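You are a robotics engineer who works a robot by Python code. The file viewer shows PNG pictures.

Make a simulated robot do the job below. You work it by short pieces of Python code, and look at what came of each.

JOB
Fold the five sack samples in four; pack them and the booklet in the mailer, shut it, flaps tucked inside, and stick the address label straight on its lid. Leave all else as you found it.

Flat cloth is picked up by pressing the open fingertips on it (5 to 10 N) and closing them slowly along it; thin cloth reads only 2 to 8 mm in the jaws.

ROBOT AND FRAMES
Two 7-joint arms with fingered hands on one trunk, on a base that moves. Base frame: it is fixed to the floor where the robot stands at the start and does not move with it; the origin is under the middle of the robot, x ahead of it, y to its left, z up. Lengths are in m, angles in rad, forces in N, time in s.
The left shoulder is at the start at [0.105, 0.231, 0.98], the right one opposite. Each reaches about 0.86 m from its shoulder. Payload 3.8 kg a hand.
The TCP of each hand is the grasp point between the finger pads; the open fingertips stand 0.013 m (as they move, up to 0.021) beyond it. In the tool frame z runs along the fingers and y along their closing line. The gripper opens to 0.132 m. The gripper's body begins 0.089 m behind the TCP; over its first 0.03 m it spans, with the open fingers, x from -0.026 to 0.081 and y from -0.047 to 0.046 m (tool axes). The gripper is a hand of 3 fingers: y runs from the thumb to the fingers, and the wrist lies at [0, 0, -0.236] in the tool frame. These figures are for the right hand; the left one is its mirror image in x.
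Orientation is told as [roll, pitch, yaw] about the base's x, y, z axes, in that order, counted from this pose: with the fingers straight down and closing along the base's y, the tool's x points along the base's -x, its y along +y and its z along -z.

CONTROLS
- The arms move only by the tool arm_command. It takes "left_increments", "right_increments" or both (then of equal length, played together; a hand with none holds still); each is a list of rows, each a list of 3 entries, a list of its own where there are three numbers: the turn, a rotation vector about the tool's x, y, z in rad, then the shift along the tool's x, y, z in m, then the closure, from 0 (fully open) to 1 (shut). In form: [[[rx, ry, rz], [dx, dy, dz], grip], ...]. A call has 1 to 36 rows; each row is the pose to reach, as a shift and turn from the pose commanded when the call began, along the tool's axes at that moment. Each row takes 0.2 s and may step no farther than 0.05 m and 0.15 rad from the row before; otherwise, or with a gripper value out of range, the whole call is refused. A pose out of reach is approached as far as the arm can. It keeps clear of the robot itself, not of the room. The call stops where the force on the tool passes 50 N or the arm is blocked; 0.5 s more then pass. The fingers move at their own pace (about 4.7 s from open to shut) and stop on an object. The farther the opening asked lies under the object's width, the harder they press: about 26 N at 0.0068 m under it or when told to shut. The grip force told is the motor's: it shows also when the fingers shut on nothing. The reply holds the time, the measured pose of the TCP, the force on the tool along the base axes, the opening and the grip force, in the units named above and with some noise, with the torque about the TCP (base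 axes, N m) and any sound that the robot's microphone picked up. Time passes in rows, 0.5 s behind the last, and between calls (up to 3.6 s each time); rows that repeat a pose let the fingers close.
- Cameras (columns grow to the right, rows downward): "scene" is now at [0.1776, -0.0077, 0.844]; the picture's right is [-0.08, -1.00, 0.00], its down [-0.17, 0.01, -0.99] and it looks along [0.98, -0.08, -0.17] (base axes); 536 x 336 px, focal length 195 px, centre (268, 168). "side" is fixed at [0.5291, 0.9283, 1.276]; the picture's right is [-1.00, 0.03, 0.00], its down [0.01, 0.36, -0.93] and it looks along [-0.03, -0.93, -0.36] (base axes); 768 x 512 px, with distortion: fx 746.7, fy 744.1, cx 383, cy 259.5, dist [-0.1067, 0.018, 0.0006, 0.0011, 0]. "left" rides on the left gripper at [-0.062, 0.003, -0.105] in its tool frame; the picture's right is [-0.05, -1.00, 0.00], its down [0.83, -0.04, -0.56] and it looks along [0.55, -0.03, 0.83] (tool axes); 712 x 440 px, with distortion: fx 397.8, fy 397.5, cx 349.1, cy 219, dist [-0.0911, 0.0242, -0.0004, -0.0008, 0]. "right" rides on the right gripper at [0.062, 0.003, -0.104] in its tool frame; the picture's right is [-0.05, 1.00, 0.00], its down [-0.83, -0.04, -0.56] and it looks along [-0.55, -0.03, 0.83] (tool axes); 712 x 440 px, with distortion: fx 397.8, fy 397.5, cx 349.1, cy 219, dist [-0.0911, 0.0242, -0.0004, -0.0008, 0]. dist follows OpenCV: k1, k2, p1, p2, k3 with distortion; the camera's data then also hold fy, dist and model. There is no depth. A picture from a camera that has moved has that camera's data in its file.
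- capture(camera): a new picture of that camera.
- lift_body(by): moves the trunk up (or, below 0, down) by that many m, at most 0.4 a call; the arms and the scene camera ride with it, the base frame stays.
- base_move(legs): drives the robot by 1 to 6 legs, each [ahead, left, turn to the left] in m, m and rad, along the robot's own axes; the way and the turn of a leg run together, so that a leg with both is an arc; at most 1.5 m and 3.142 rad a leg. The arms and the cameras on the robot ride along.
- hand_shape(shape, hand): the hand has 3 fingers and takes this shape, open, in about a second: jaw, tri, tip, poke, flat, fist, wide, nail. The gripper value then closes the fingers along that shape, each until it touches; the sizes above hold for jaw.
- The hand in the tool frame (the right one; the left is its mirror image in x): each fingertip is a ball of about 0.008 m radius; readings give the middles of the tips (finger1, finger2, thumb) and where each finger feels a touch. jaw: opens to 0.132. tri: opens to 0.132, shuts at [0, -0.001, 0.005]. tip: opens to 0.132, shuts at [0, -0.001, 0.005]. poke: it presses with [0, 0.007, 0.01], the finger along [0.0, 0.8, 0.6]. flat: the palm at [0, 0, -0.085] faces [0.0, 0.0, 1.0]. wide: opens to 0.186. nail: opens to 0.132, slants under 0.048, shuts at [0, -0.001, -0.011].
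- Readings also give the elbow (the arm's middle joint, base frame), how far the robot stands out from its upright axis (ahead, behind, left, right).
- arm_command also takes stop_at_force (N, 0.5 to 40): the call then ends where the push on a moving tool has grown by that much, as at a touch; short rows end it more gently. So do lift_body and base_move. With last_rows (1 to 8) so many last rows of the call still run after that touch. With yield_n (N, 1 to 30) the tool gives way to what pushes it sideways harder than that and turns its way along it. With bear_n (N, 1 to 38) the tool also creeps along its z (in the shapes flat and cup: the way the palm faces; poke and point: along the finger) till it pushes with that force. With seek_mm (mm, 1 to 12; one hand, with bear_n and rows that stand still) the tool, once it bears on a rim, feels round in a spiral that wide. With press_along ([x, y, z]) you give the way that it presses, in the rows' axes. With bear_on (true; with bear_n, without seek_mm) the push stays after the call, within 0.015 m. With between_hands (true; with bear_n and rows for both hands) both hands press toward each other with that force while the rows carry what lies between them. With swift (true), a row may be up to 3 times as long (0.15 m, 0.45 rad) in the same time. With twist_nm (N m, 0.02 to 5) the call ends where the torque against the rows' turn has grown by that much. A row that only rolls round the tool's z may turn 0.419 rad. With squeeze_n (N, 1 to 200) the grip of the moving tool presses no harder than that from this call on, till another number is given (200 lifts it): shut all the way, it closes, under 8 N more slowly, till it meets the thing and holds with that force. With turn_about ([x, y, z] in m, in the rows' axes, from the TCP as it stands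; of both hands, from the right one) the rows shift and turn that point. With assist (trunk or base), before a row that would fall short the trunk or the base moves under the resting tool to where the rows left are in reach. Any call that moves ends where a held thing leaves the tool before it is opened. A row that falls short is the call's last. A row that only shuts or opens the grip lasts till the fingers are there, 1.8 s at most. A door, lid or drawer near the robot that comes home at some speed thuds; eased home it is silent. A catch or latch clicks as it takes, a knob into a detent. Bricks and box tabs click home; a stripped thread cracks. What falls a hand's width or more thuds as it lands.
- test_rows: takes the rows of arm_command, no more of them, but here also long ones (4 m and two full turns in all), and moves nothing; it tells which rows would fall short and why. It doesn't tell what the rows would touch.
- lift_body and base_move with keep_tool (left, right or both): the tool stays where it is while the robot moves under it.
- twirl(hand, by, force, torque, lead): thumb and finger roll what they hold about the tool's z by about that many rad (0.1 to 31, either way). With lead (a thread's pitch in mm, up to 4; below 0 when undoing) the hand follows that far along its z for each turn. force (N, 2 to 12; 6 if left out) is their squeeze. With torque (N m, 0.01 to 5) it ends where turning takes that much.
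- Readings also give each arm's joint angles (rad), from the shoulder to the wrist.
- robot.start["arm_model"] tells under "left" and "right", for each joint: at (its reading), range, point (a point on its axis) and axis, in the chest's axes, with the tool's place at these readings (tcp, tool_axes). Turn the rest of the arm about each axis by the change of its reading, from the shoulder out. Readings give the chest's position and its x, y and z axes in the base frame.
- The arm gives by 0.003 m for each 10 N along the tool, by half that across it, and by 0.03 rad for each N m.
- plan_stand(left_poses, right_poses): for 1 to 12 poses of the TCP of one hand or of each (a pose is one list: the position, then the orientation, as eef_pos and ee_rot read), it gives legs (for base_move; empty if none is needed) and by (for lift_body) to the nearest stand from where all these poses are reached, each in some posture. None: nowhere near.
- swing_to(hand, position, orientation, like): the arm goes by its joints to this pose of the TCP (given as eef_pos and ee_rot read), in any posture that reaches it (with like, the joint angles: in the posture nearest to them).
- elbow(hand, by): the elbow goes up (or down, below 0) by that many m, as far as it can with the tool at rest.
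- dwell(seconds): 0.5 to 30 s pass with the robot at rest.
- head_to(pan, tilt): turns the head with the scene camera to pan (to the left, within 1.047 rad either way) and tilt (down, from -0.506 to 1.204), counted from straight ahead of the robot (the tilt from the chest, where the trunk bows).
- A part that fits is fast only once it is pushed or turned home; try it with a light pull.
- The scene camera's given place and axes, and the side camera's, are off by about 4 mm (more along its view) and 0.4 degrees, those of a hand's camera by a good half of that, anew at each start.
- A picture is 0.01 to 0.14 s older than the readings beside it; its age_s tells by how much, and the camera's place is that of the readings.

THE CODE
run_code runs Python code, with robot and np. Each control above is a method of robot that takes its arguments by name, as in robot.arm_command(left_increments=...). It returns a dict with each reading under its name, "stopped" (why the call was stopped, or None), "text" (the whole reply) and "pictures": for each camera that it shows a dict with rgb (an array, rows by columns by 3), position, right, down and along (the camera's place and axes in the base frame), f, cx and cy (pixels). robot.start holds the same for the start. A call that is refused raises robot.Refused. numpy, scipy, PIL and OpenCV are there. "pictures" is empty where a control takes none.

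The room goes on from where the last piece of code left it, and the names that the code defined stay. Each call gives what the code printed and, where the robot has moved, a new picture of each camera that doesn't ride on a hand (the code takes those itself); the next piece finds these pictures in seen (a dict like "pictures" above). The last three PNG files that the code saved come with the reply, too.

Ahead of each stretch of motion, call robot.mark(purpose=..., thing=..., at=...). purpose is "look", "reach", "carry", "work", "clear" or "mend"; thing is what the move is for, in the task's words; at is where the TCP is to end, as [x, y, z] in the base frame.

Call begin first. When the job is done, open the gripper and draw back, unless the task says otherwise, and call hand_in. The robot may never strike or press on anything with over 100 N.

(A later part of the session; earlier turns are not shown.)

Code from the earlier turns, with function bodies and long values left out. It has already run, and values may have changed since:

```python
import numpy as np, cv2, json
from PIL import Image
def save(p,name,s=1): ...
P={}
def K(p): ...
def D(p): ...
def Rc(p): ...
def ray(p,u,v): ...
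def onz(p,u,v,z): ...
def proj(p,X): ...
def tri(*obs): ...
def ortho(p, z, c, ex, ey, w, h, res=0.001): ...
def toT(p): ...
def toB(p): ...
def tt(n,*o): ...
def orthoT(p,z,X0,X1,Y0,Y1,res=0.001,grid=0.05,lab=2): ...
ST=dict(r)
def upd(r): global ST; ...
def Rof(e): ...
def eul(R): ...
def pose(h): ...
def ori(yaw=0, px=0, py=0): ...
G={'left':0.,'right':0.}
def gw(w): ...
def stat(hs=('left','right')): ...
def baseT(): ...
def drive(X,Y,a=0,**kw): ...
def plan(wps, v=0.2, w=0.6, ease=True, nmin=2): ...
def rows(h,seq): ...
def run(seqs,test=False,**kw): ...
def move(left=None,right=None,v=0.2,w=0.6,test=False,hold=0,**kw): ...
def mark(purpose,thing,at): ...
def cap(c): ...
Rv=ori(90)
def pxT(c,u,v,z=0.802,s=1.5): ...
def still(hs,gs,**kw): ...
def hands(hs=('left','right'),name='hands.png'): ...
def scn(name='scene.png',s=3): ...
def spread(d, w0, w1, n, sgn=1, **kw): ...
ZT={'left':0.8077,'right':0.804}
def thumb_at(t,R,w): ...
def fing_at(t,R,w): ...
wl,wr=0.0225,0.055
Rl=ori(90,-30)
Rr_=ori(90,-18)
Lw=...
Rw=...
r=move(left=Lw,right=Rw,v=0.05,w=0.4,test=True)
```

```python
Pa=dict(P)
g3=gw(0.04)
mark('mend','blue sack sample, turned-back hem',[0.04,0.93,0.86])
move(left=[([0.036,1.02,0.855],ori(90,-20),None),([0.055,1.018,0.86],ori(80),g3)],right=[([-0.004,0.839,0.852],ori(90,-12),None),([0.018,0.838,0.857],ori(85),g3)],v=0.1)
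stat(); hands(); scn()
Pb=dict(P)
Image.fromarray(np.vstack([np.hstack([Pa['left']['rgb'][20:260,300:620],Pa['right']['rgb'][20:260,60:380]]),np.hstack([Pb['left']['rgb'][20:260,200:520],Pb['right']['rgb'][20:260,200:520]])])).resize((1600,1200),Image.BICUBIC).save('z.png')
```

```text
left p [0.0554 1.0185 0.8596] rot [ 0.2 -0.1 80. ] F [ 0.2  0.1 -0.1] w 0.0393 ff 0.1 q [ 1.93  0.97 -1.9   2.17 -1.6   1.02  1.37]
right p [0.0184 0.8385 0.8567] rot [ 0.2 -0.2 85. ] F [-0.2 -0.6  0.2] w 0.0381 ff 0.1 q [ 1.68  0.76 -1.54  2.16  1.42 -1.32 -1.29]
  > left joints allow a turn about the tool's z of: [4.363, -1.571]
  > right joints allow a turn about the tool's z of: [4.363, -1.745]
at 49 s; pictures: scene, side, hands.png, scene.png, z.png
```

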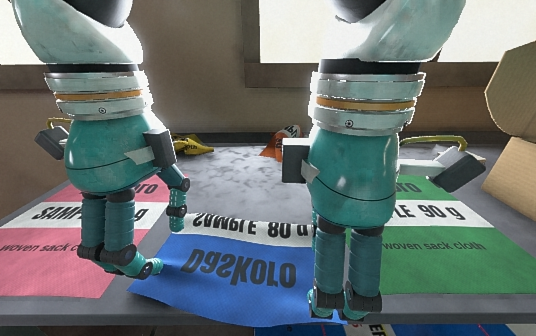

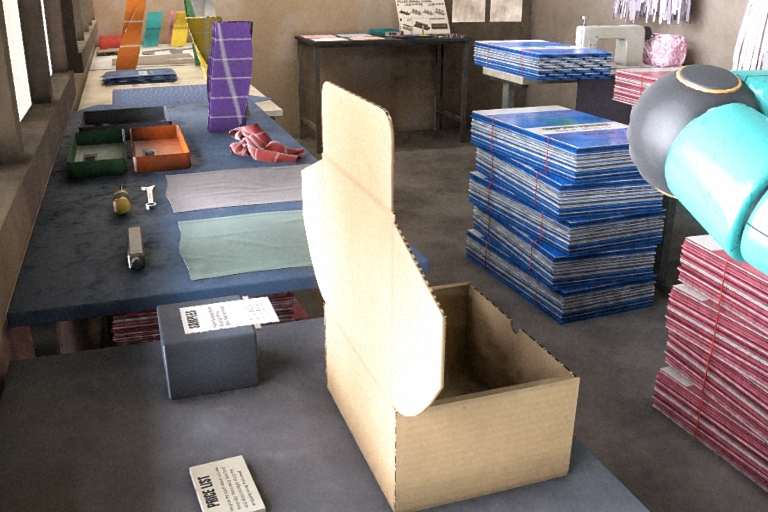

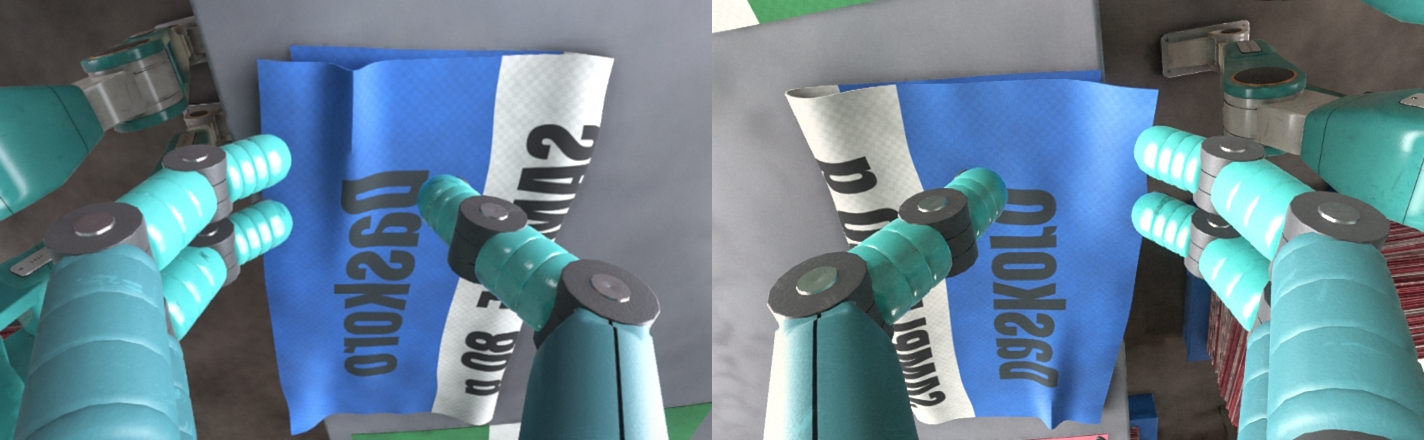

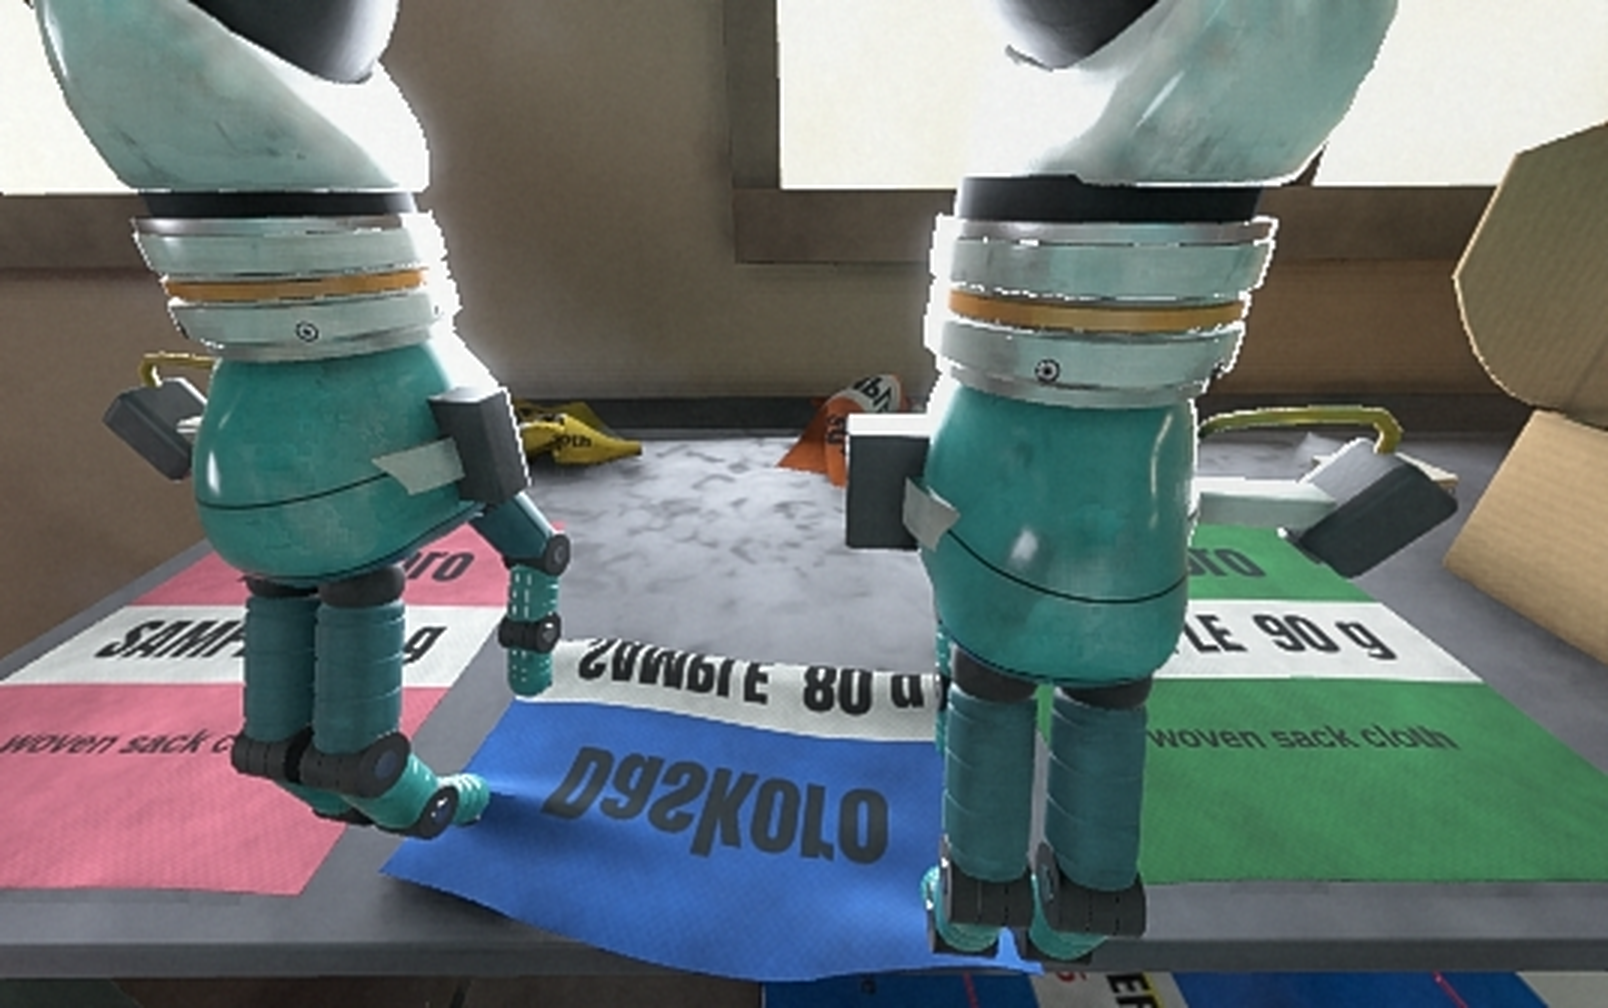

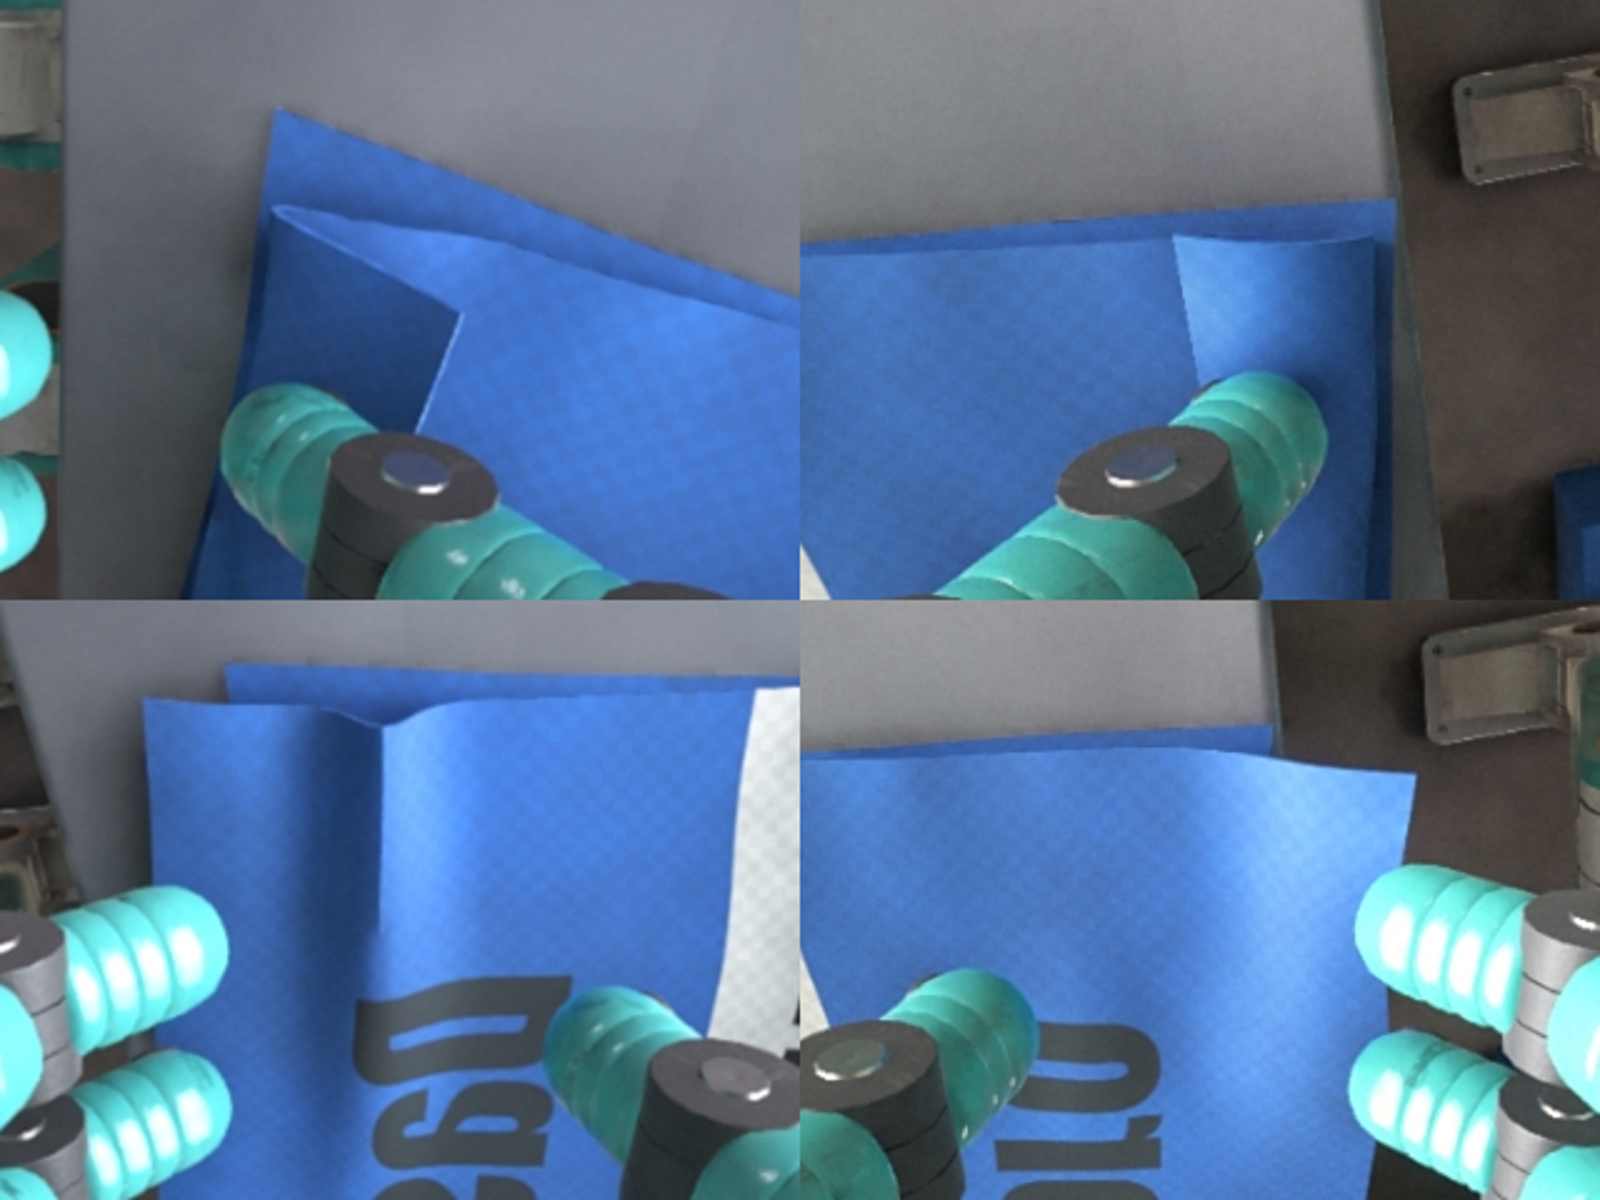

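```python
a=orthoT(P['left'],0.809,-0.05,0.2,0.76,1.1,0.0005,0.025,2); b=orthoT(P['right'],0.805,-0.05,0.2,0.76,1.1,0.0005,0.025,2)
Image.fromarray(np.hstack([a,b])).save('o.png')
print('L bot',pxT('left',291,45,0.807,1),'top',pxT('left',257,60,0.809,1),'fold',pxT('left',614,58,0.809,1))
print('R bot',pxT('right',1101-712,69,0.803,1),'top',pxT('right',1159-712,90,0.808,1),'fold',pxT('right',786-712,92,0.808,1))
```

```text
L bot [0.0381 1.0563 0.807 ] top [0.0247 1.053  0.809 ] fold [0.1601 1.0391 0.809 ]
R bot [-0.0006  0.8153  0.803 ] top [-0.0219  0.8249  0.808 ] fold [0.1236 0.8037 0.808 ]
at 49 s; pictures: o.png
```

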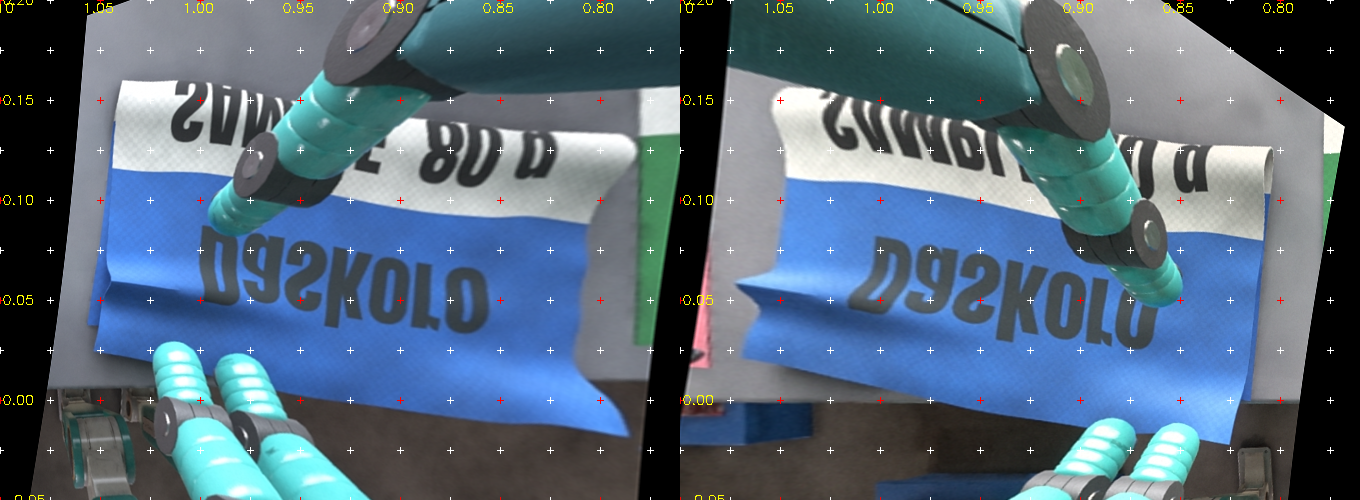

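```python
d=np.array([np.sin(np.radians(9)),np.cos(np.radians(9)),0])
w=0.02; Rl=ori(-9)
edge=np.array([0.064,0.812,0])
pc=edge+d*(0.004+0.019)
mark('reach','blue sack sample, right end',[pc[0],pc[1],0.83])
move(left=[([0.065,0.95,0.88],ori(35),gw(w)),([pc[0],pc[1]+0.01,0.865],Rl,gw(w)),([pc[0],pc[1],0.838],Rl,gw(w))],
     right=[([0.06,0.75,0.90],ori(88),gw(0.07)),([0.125,0.66,0.92],Rv,gw(0.1)),([0.13,0.655,0.92],Rv,gw(0.1))],v=0.15)
stat(); hands(); scn()
```

```text
left p [0.0679 0.8347 0.8386] rot [ 0.   0.  -8.8] F [ 0.1 -0.   0.1] w 0.0192 ff 0.1 q [ 1.91  0.42 -1.76  1.72 -1.5   1.09 -0.07]
right p [0.1304 0.6545 0.9212] rot [ 0.1  0.  89.9] F [-0.5 -0.  -0.4] w 0.0993 ff 0.1 q [ 1.68  1.28 -1.48  1.97  1.66 -1.34 -2.1 ]
  > left joints allow a turn about the tool's z of: [2.793, -4.014]
  > right joints allow a turn about the tool's z of: [5.061, -0.873]
at 52 s; pictures: scene, side, hands.png, scene.png
```

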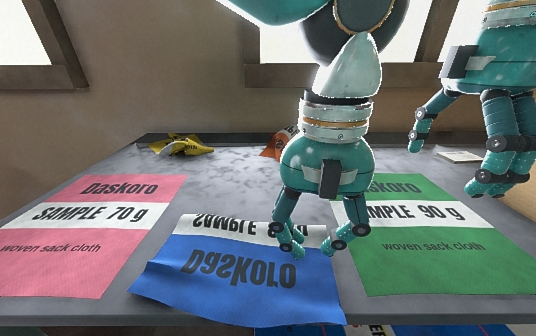

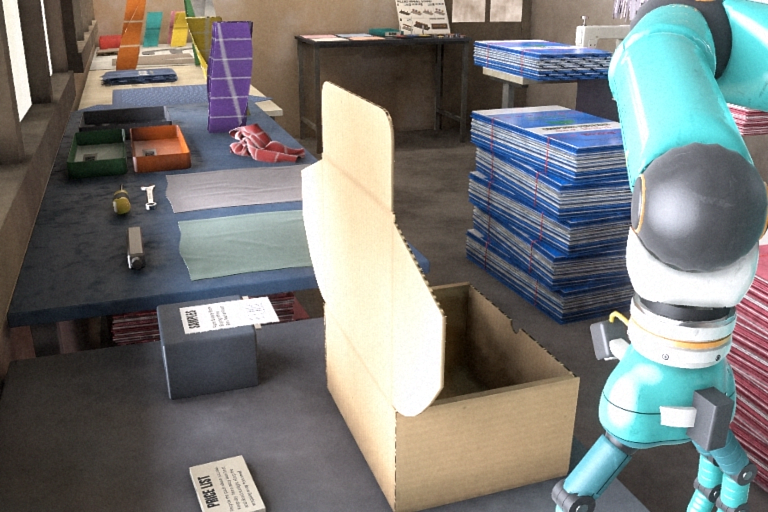

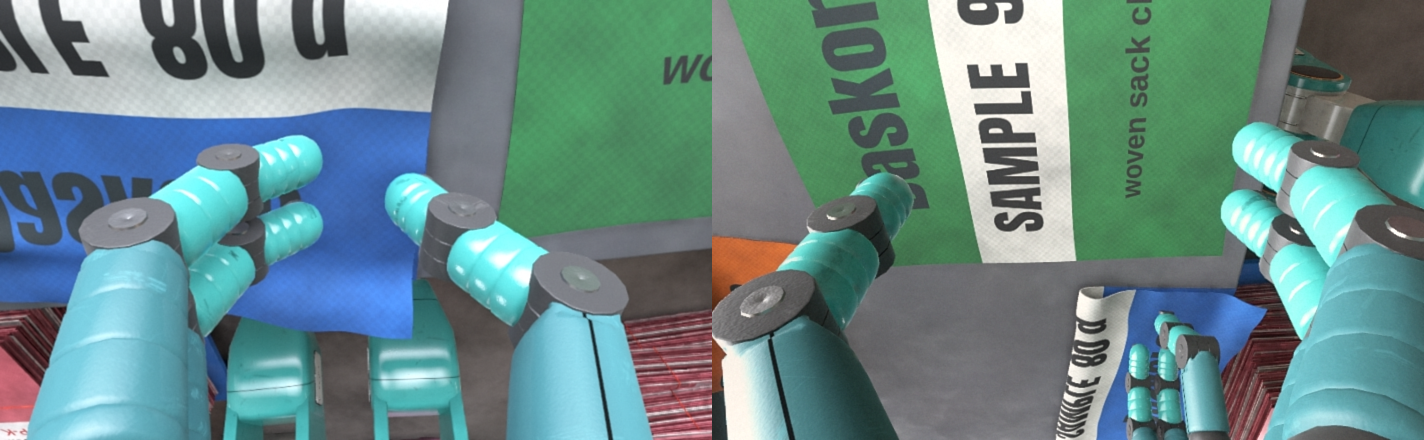

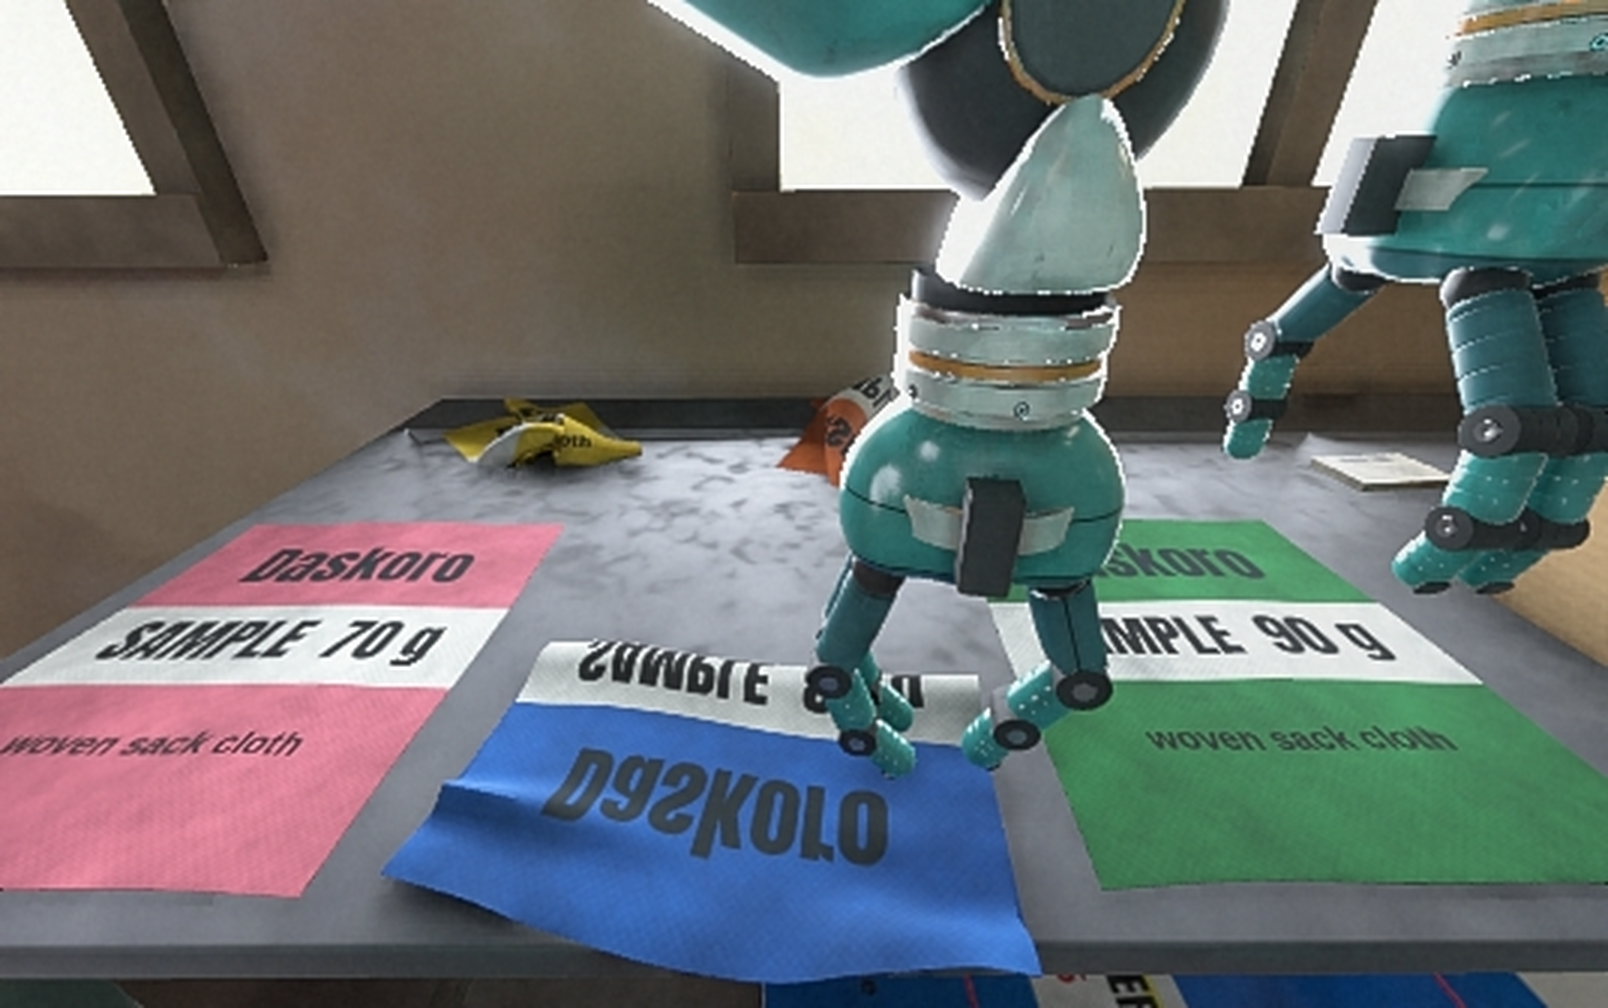

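```python
p,R=pose('left')
for u,v in ((432,112),(426,175),(414,280)):
    q=pxT('left',u,v,0.809,1); print(q,R.T@(q-p))
def pinch(tg,ws,zs=None,n=6):
    # tg: {hand:(xy,R)}; come down to just over the table, press, close
    move(**{h:[([t[0][0],t[0][1],(zs or ZT)[h]+0.0155],t[1],gw(ws[h]))] for h,t in tg.items()},v=0.05)
    run({h:[(*pose(h),gw(ws[h]))]*3 for h in tg},bear_n=n)
    stat(list(tg))
    run({h:[(*pose(h),1.0)]*4 for h in tg},bear_n=n)
    stat(list(tg))
q=R.T@(pxT('left',426,175,0.809,1)-p)
off=(q[1]+0.004)-(-0.0185)
print('off',off)
tgt=p+R[:,1]*off
mark('work','blue sack sample, pinch',[tgt[0],tgt[1],0.82])
pinch({'left':(tgt,Rl)},{'left':w})
print(ST['left_fingertips'])
hands(); scn()
```

```text
[0.0825 0.8041 0.809 ] [-0.0191 -0.028   0.0296]
[0.0581 0.8062 0.809 ] [ 0.0053 -0.0296  0.0296]
[0.0051 0.8114 0.809 ] [ 0.0585 -0.0327  0.0296]
off -0.00713745658523008
left p [0.067  0.8278 0.8203] rot [ 0.  -0.2 -8.7] F [-0.5  1.5  6.7] w 0.0198 ff 0.0 q [ 1.88  0.38 -1.77  1.68 -1.53  1.08 -0.06]
  > left joints allow a turn about the tool's z of: [2.793, -4.014]
left p [0.0673 0.8274 0.8167] rot [-0.1 -0.2 -8.8] F [-0.1  1.4  7.1] w 0.0 ff 26.4 q [ 1.87  0.37 -1.78  1.67 -1.53  1.07 -0.06]
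  > left joints allow a turn about the tool's z of: [2.793, -4.014]
[[-0.0118, -0.0007, 0.002], [0.0121, -0.0036, 0.0005], [-0.0003, 0.0075, -0.0015]]
at 57 s; pictures: scene, side, hands.png, scene.png
```

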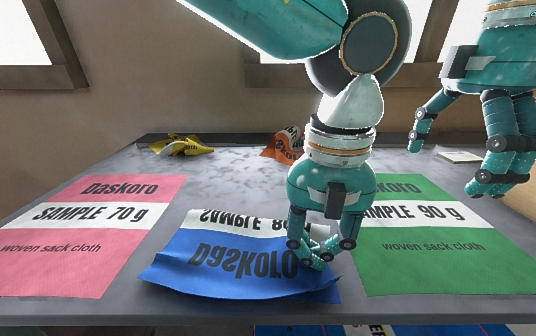

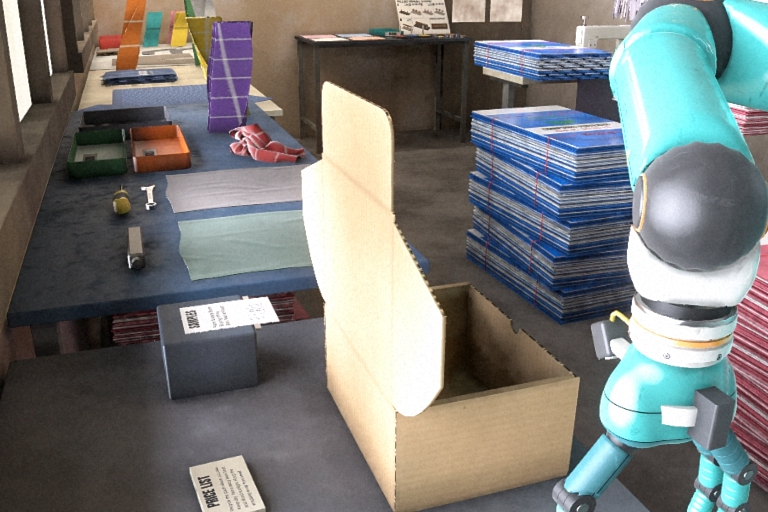

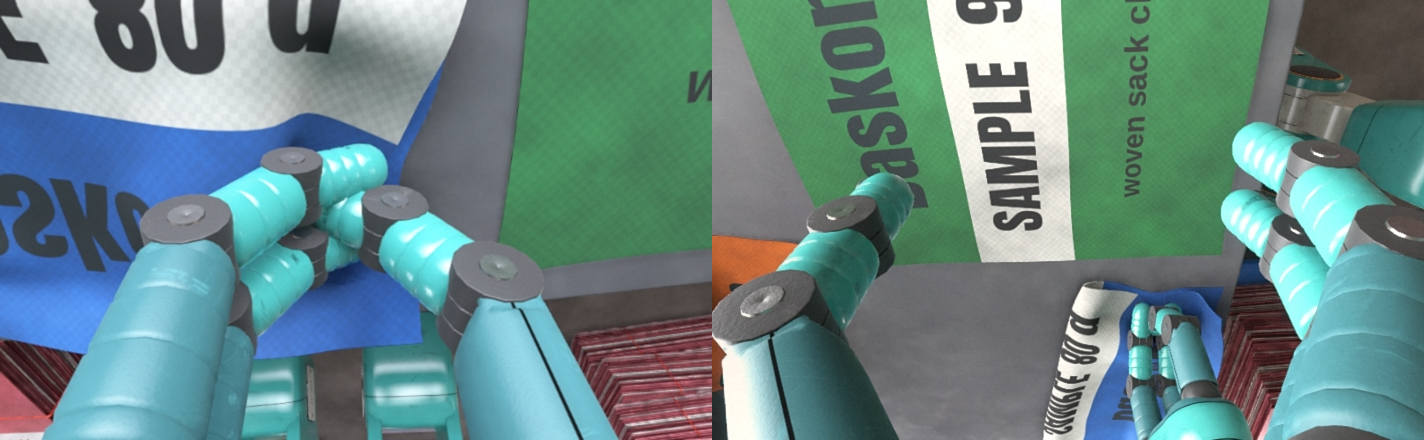

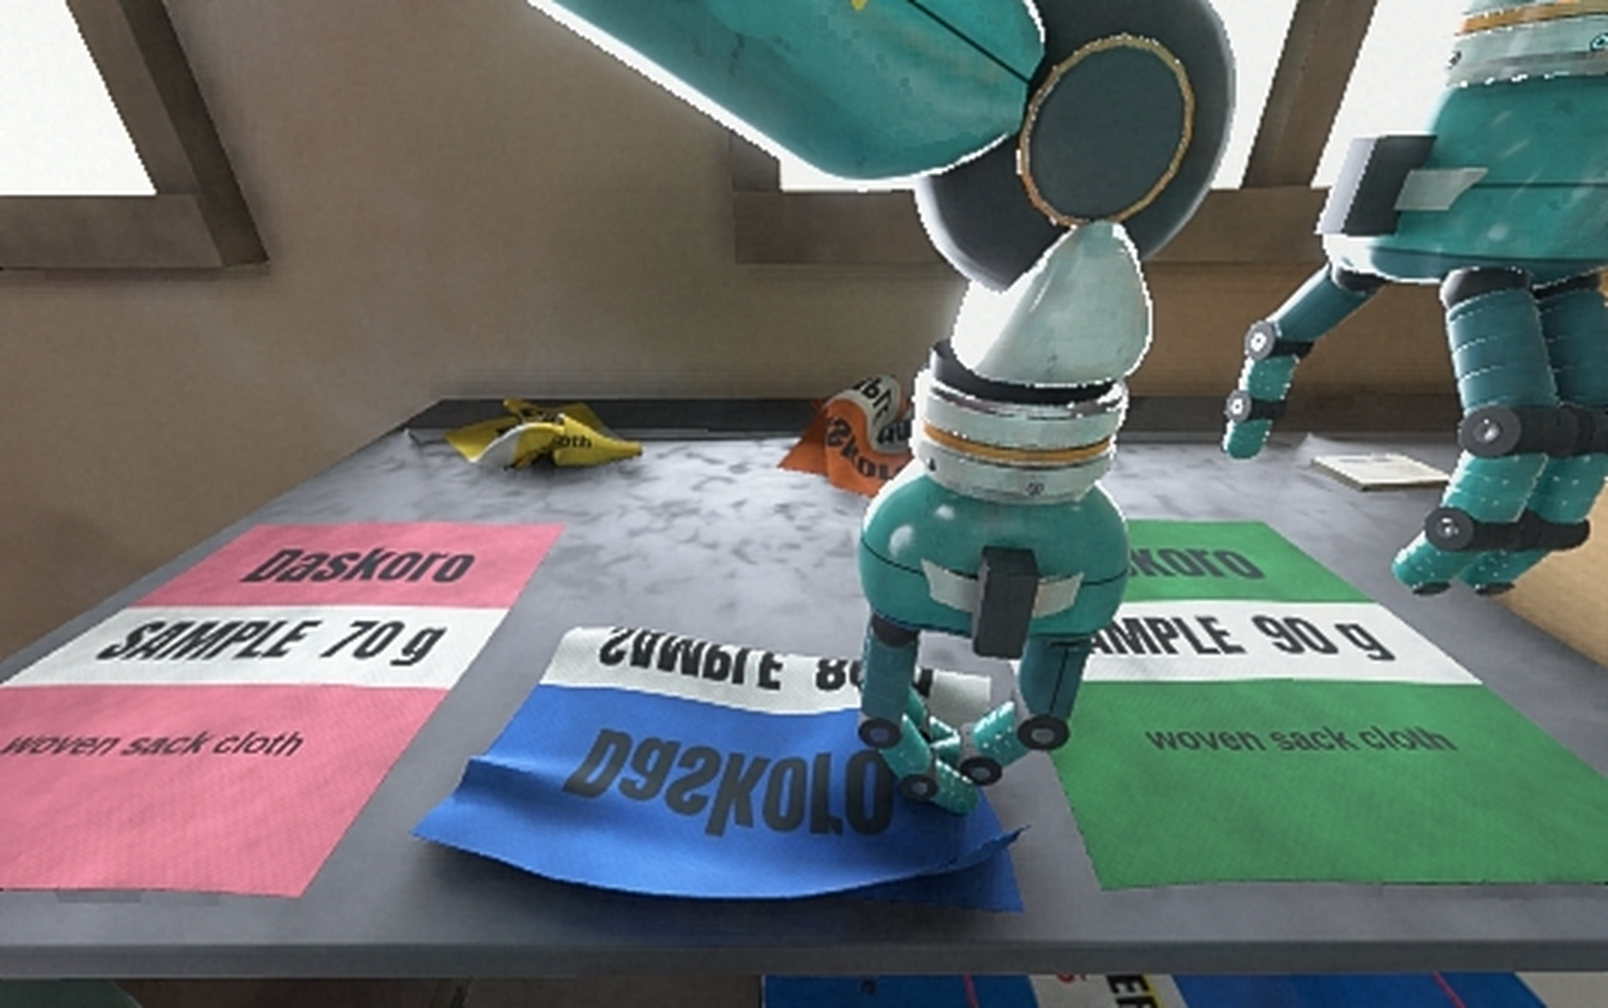

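```python
Pa=dict(P)
p,R=pose('left')
mark('work','blue sack sample, second fold',[p[0],p[1]+0.005,0.838])
move(left=[(p+[0.001,0.005,0.021],None,1)],v=0.05)
stat(['left']); print(ST['left_fingertips']); hands(); cap('scene')
Image.fromarray(np.hstack([Pa['scene']['rgb'][200:320,250:370],P['scene']['rgb'][200:320,250:370]])).resize((1680,840),Image.BICUBIC).save('z.png')
```

```text
left p [0.0677 0.8327 0.8351] rot [-0.1 -0.1 -8.8] F [ 0.2 -0.3 -0.2] w 0.0 ff 25.8 q [ 1.9   0.41 -1.75  1.71 -1.51  1.09 -0.06]
  > left joints allow a turn about the tool's z of: [2.793, -4.014]
[[-0.0118, -0.0007, 0.002], [0.0114, -0.0025, 0.0016], [-0.0003, 0.0075, -0.0015]]
at 59 s; pictures: scene, side, hands.png, z.png
```

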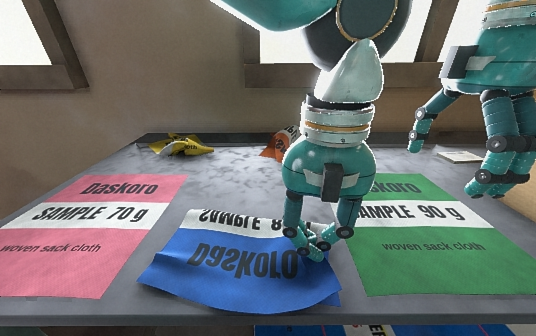

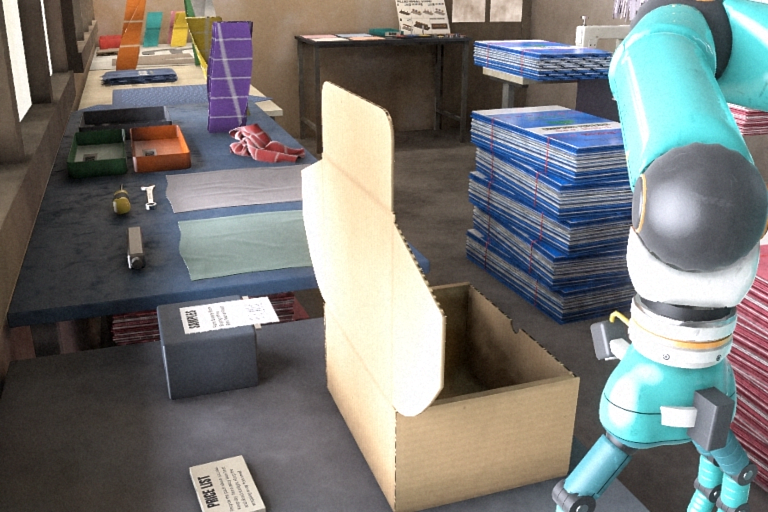

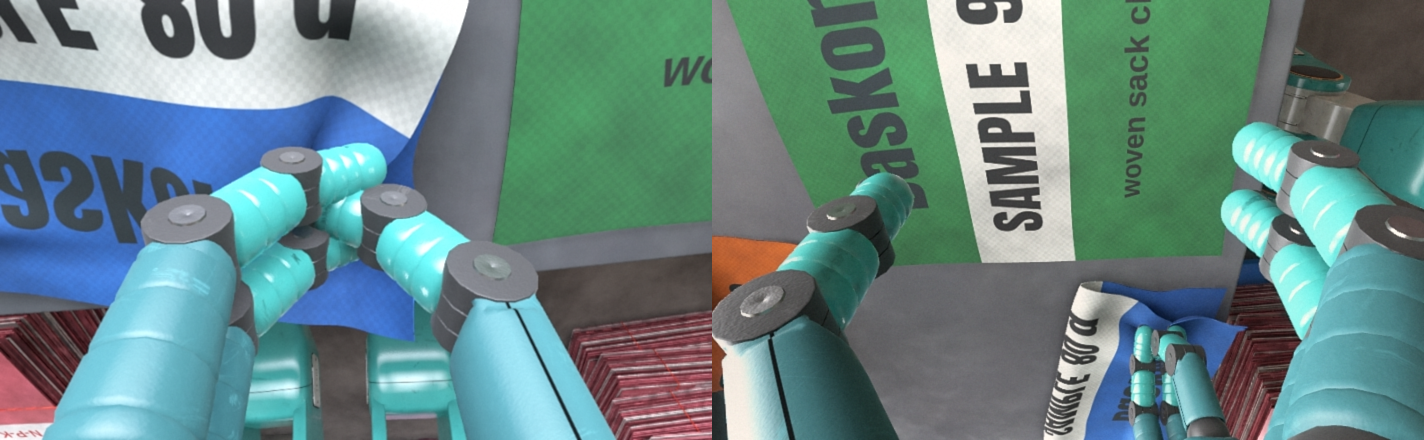

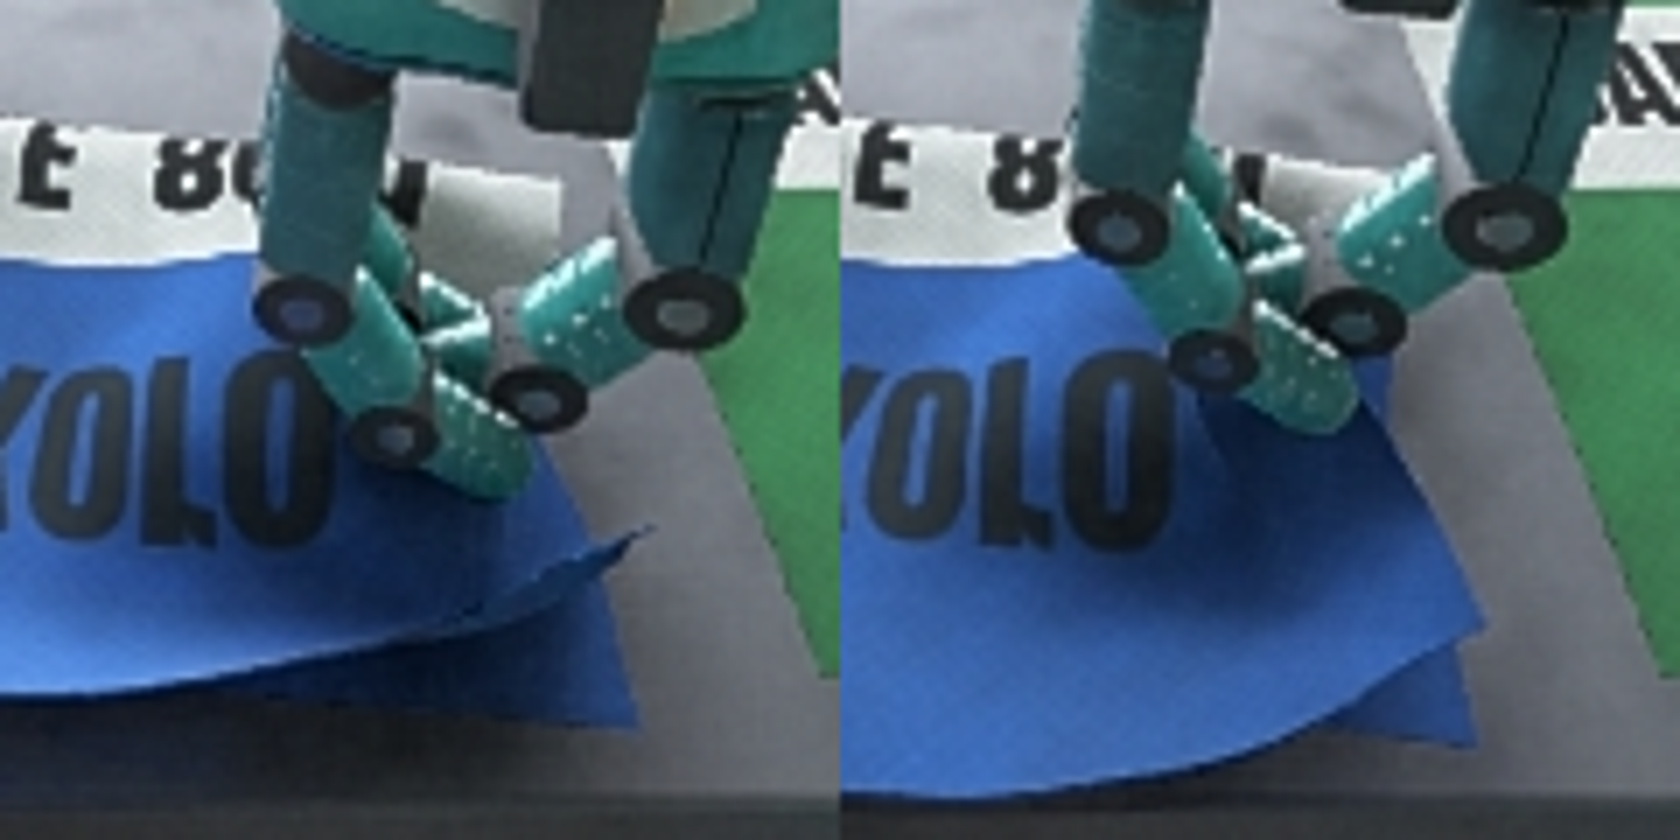

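```python
print(pxT(Pa['scene'],327.9,264.3,0.803,1),pxT(Pa['scene'],250+637/7,200+728/7,0.803,1))
a=orthoT(P['left'],0.809,-0.05,0.2,0.76,1.1,0.0005,0.025,2); b=orthoT(P['scene'],0.804,-0.05,0.2,0.76,1.1,0.0005,0.025,2)
Image.fromarray(np.hstack([a,b])).save('o.png')
Image.fromarray(np.hstack([Pa['right']['rgb'][260:440,330:560],P['right']['rgb'][260:440,330:560]])).resize((1840,720),Image.BICUBIC).save('z.png')
```

```text
[0.0583 0.8099 0.803 ] [0.01   0.8084 0.803 ]
at 59 s; pictures: o.png, z.png
```

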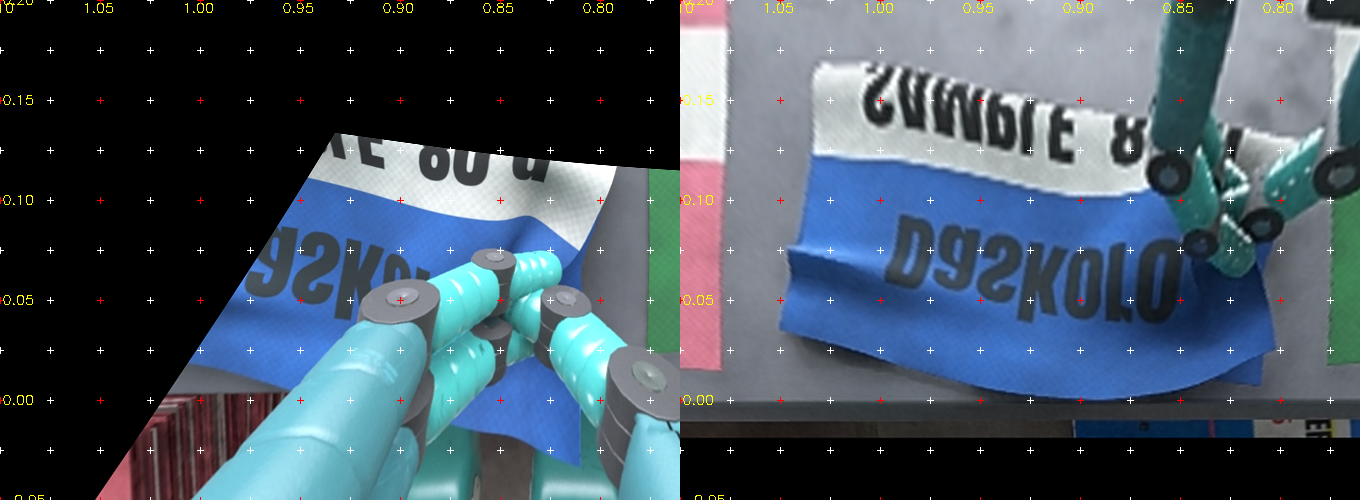

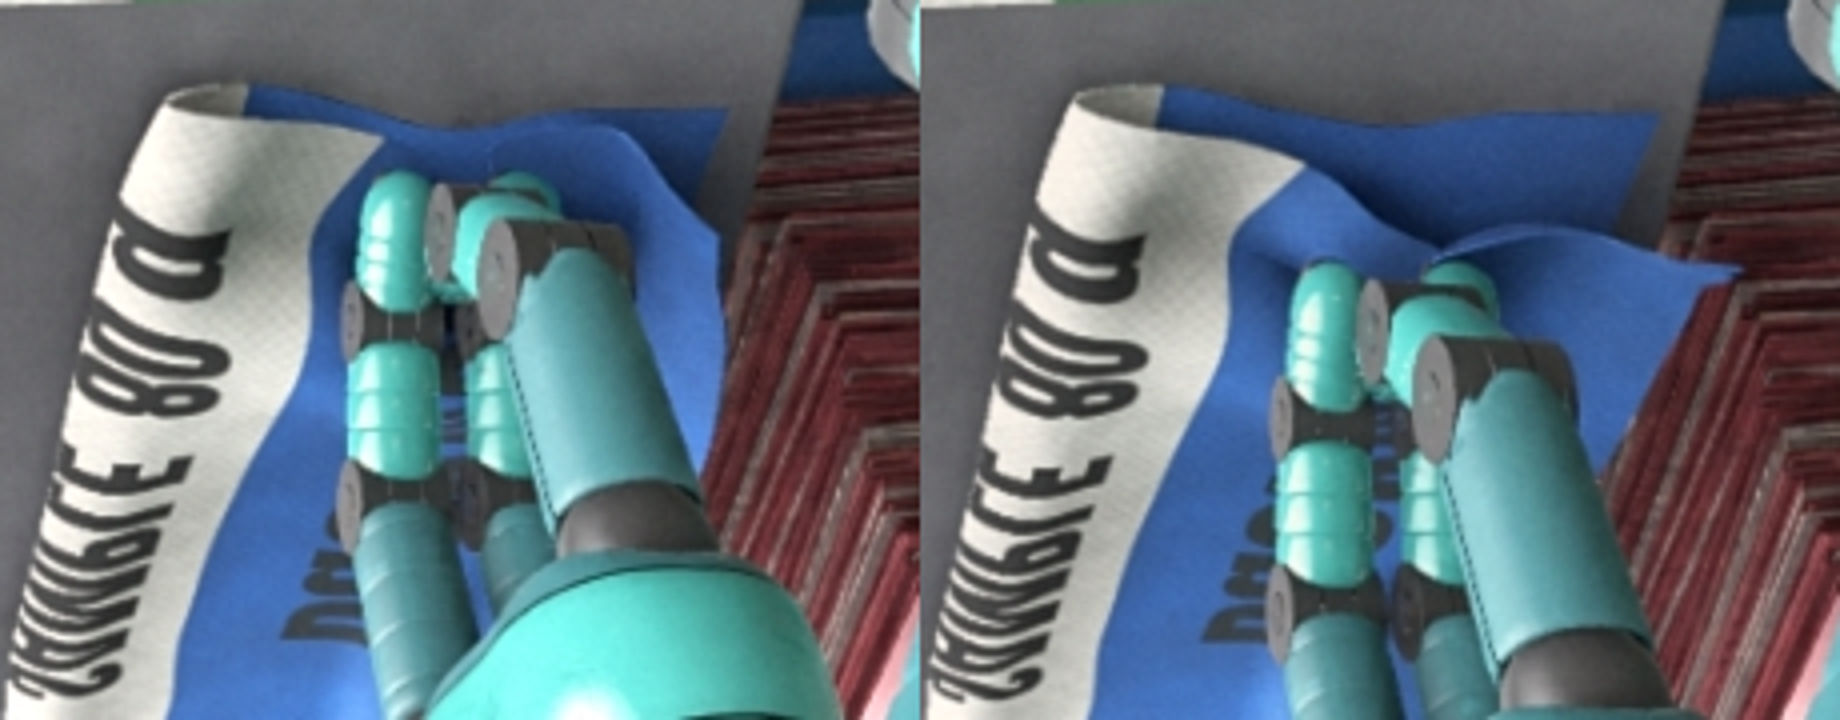

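```python
w=0.04
mark('mend','blue sack sample, pinch both layers',[0.072,0.845,0.82])
p,R=pose('left')
run({'left':[(p+[0,0,-0.004],R,gw(w))]*2+[(p+np.array([0.004,0.012,-0.004])*[k/4,k/4,1],R,gw(w)) for k in range(1,5)]})
stat(['left']); hands(name='h0.png')
p,R=pose('left')
```

```text
left p [0.072  0.845  0.8311] rot [-0.  -0.1 -8.7] F [ 0.2 -0.2 -0.1] w 0.0405 ff 0.1 q [ 1.89  0.44 -1.76  1.73 -1.52  1.09 -0.07]
  > left joints allow a turn about the tool's z of: [2.793, -3.142]
at 60 s; pictures: scene, side, h0.png
```

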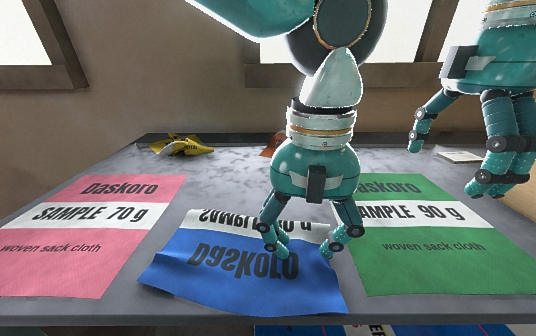

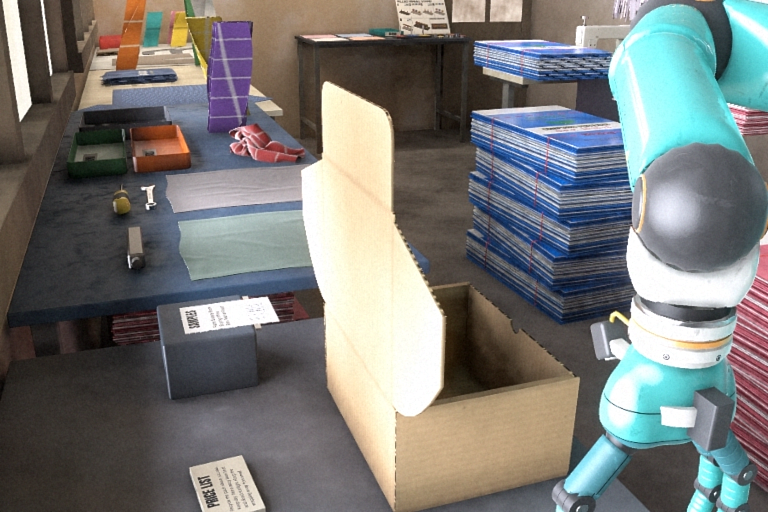

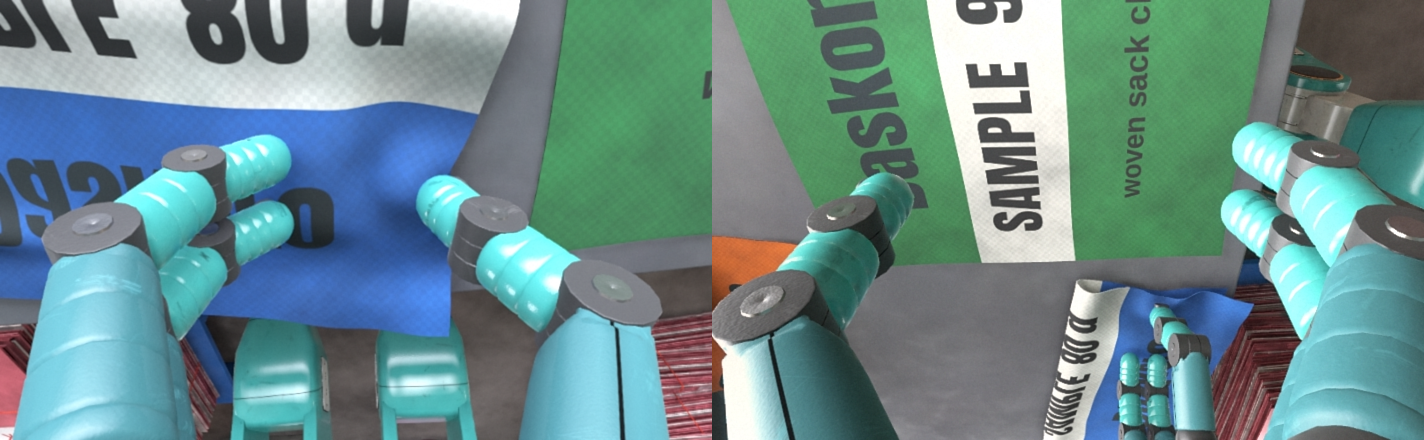

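```python
q=R.T@(pxT('left',447,190,0.809,1)-p); print(q)
tgt=p+R[:,1]*((q[1]+0.007)+0.029)
def pinch(tg,ws,zs=None,n=7,slow=True):
    move(**{h:[([t[0][0],t[0][1],(zs or ZT)[h]+0.015],t[1],gw(ws[h]))] for h,t in tg.items()},v=0.05)
    run({h:[(*pose(h),gw(ws[h]))]*3 for h in tg},bear_n=n)
    stat(list(tg))
    k=int(max(ws.values())/0.004)
    run({h:[(*pose(h),g) for g in list(np.linspace(gw(ws[h]),1,k+1)[1:])+[1,1]] for h in tg},bear_n=n)
    stat(list(tg))
    for h in tg: print(ST[h+'_fingertips'])
pinch({'left':(tgt,Rl)},{'left':w},n=8)
hands(); scn()
Image.fromarray(P['right']['rgb'][260:440,330:560]).resize((920,720),Image.BICUBIC).save('z.png')
```

```text
[ 0.0076 -0.0365  0.0221]
left p [0.0717 0.8435 0.8198] rot [ 0.3 -0.2 -9.1] F [-1.5  1.2 11.2] w 0.0411 ff 0.0 q [ 1.87  0.42 -1.78  1.71 -1.54  1.08 -0.08]
  > left joints allow a turn about the tool's z of: [2.793, -3.142]
left p [0.0722 0.8439 0.8175] rot [ 0.  -0.2 -9.2] F [0.  1.5 7.8] w 0.0066 ff 25.6 q [ 1.87  0.42 -1.78  1.71 -1.55  1.07 -0.08]
  > left joints allow a turn about the tool's z of: [2.793, -3.142]
[[-0.0118, 0.0045, 0.0015], [0.0123, 0.0064, 0.0026], [0.0004, -0.0059, 0.0002]]
at 66 s; pictures: scene, side, hands.png, scene.png, z.png
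```

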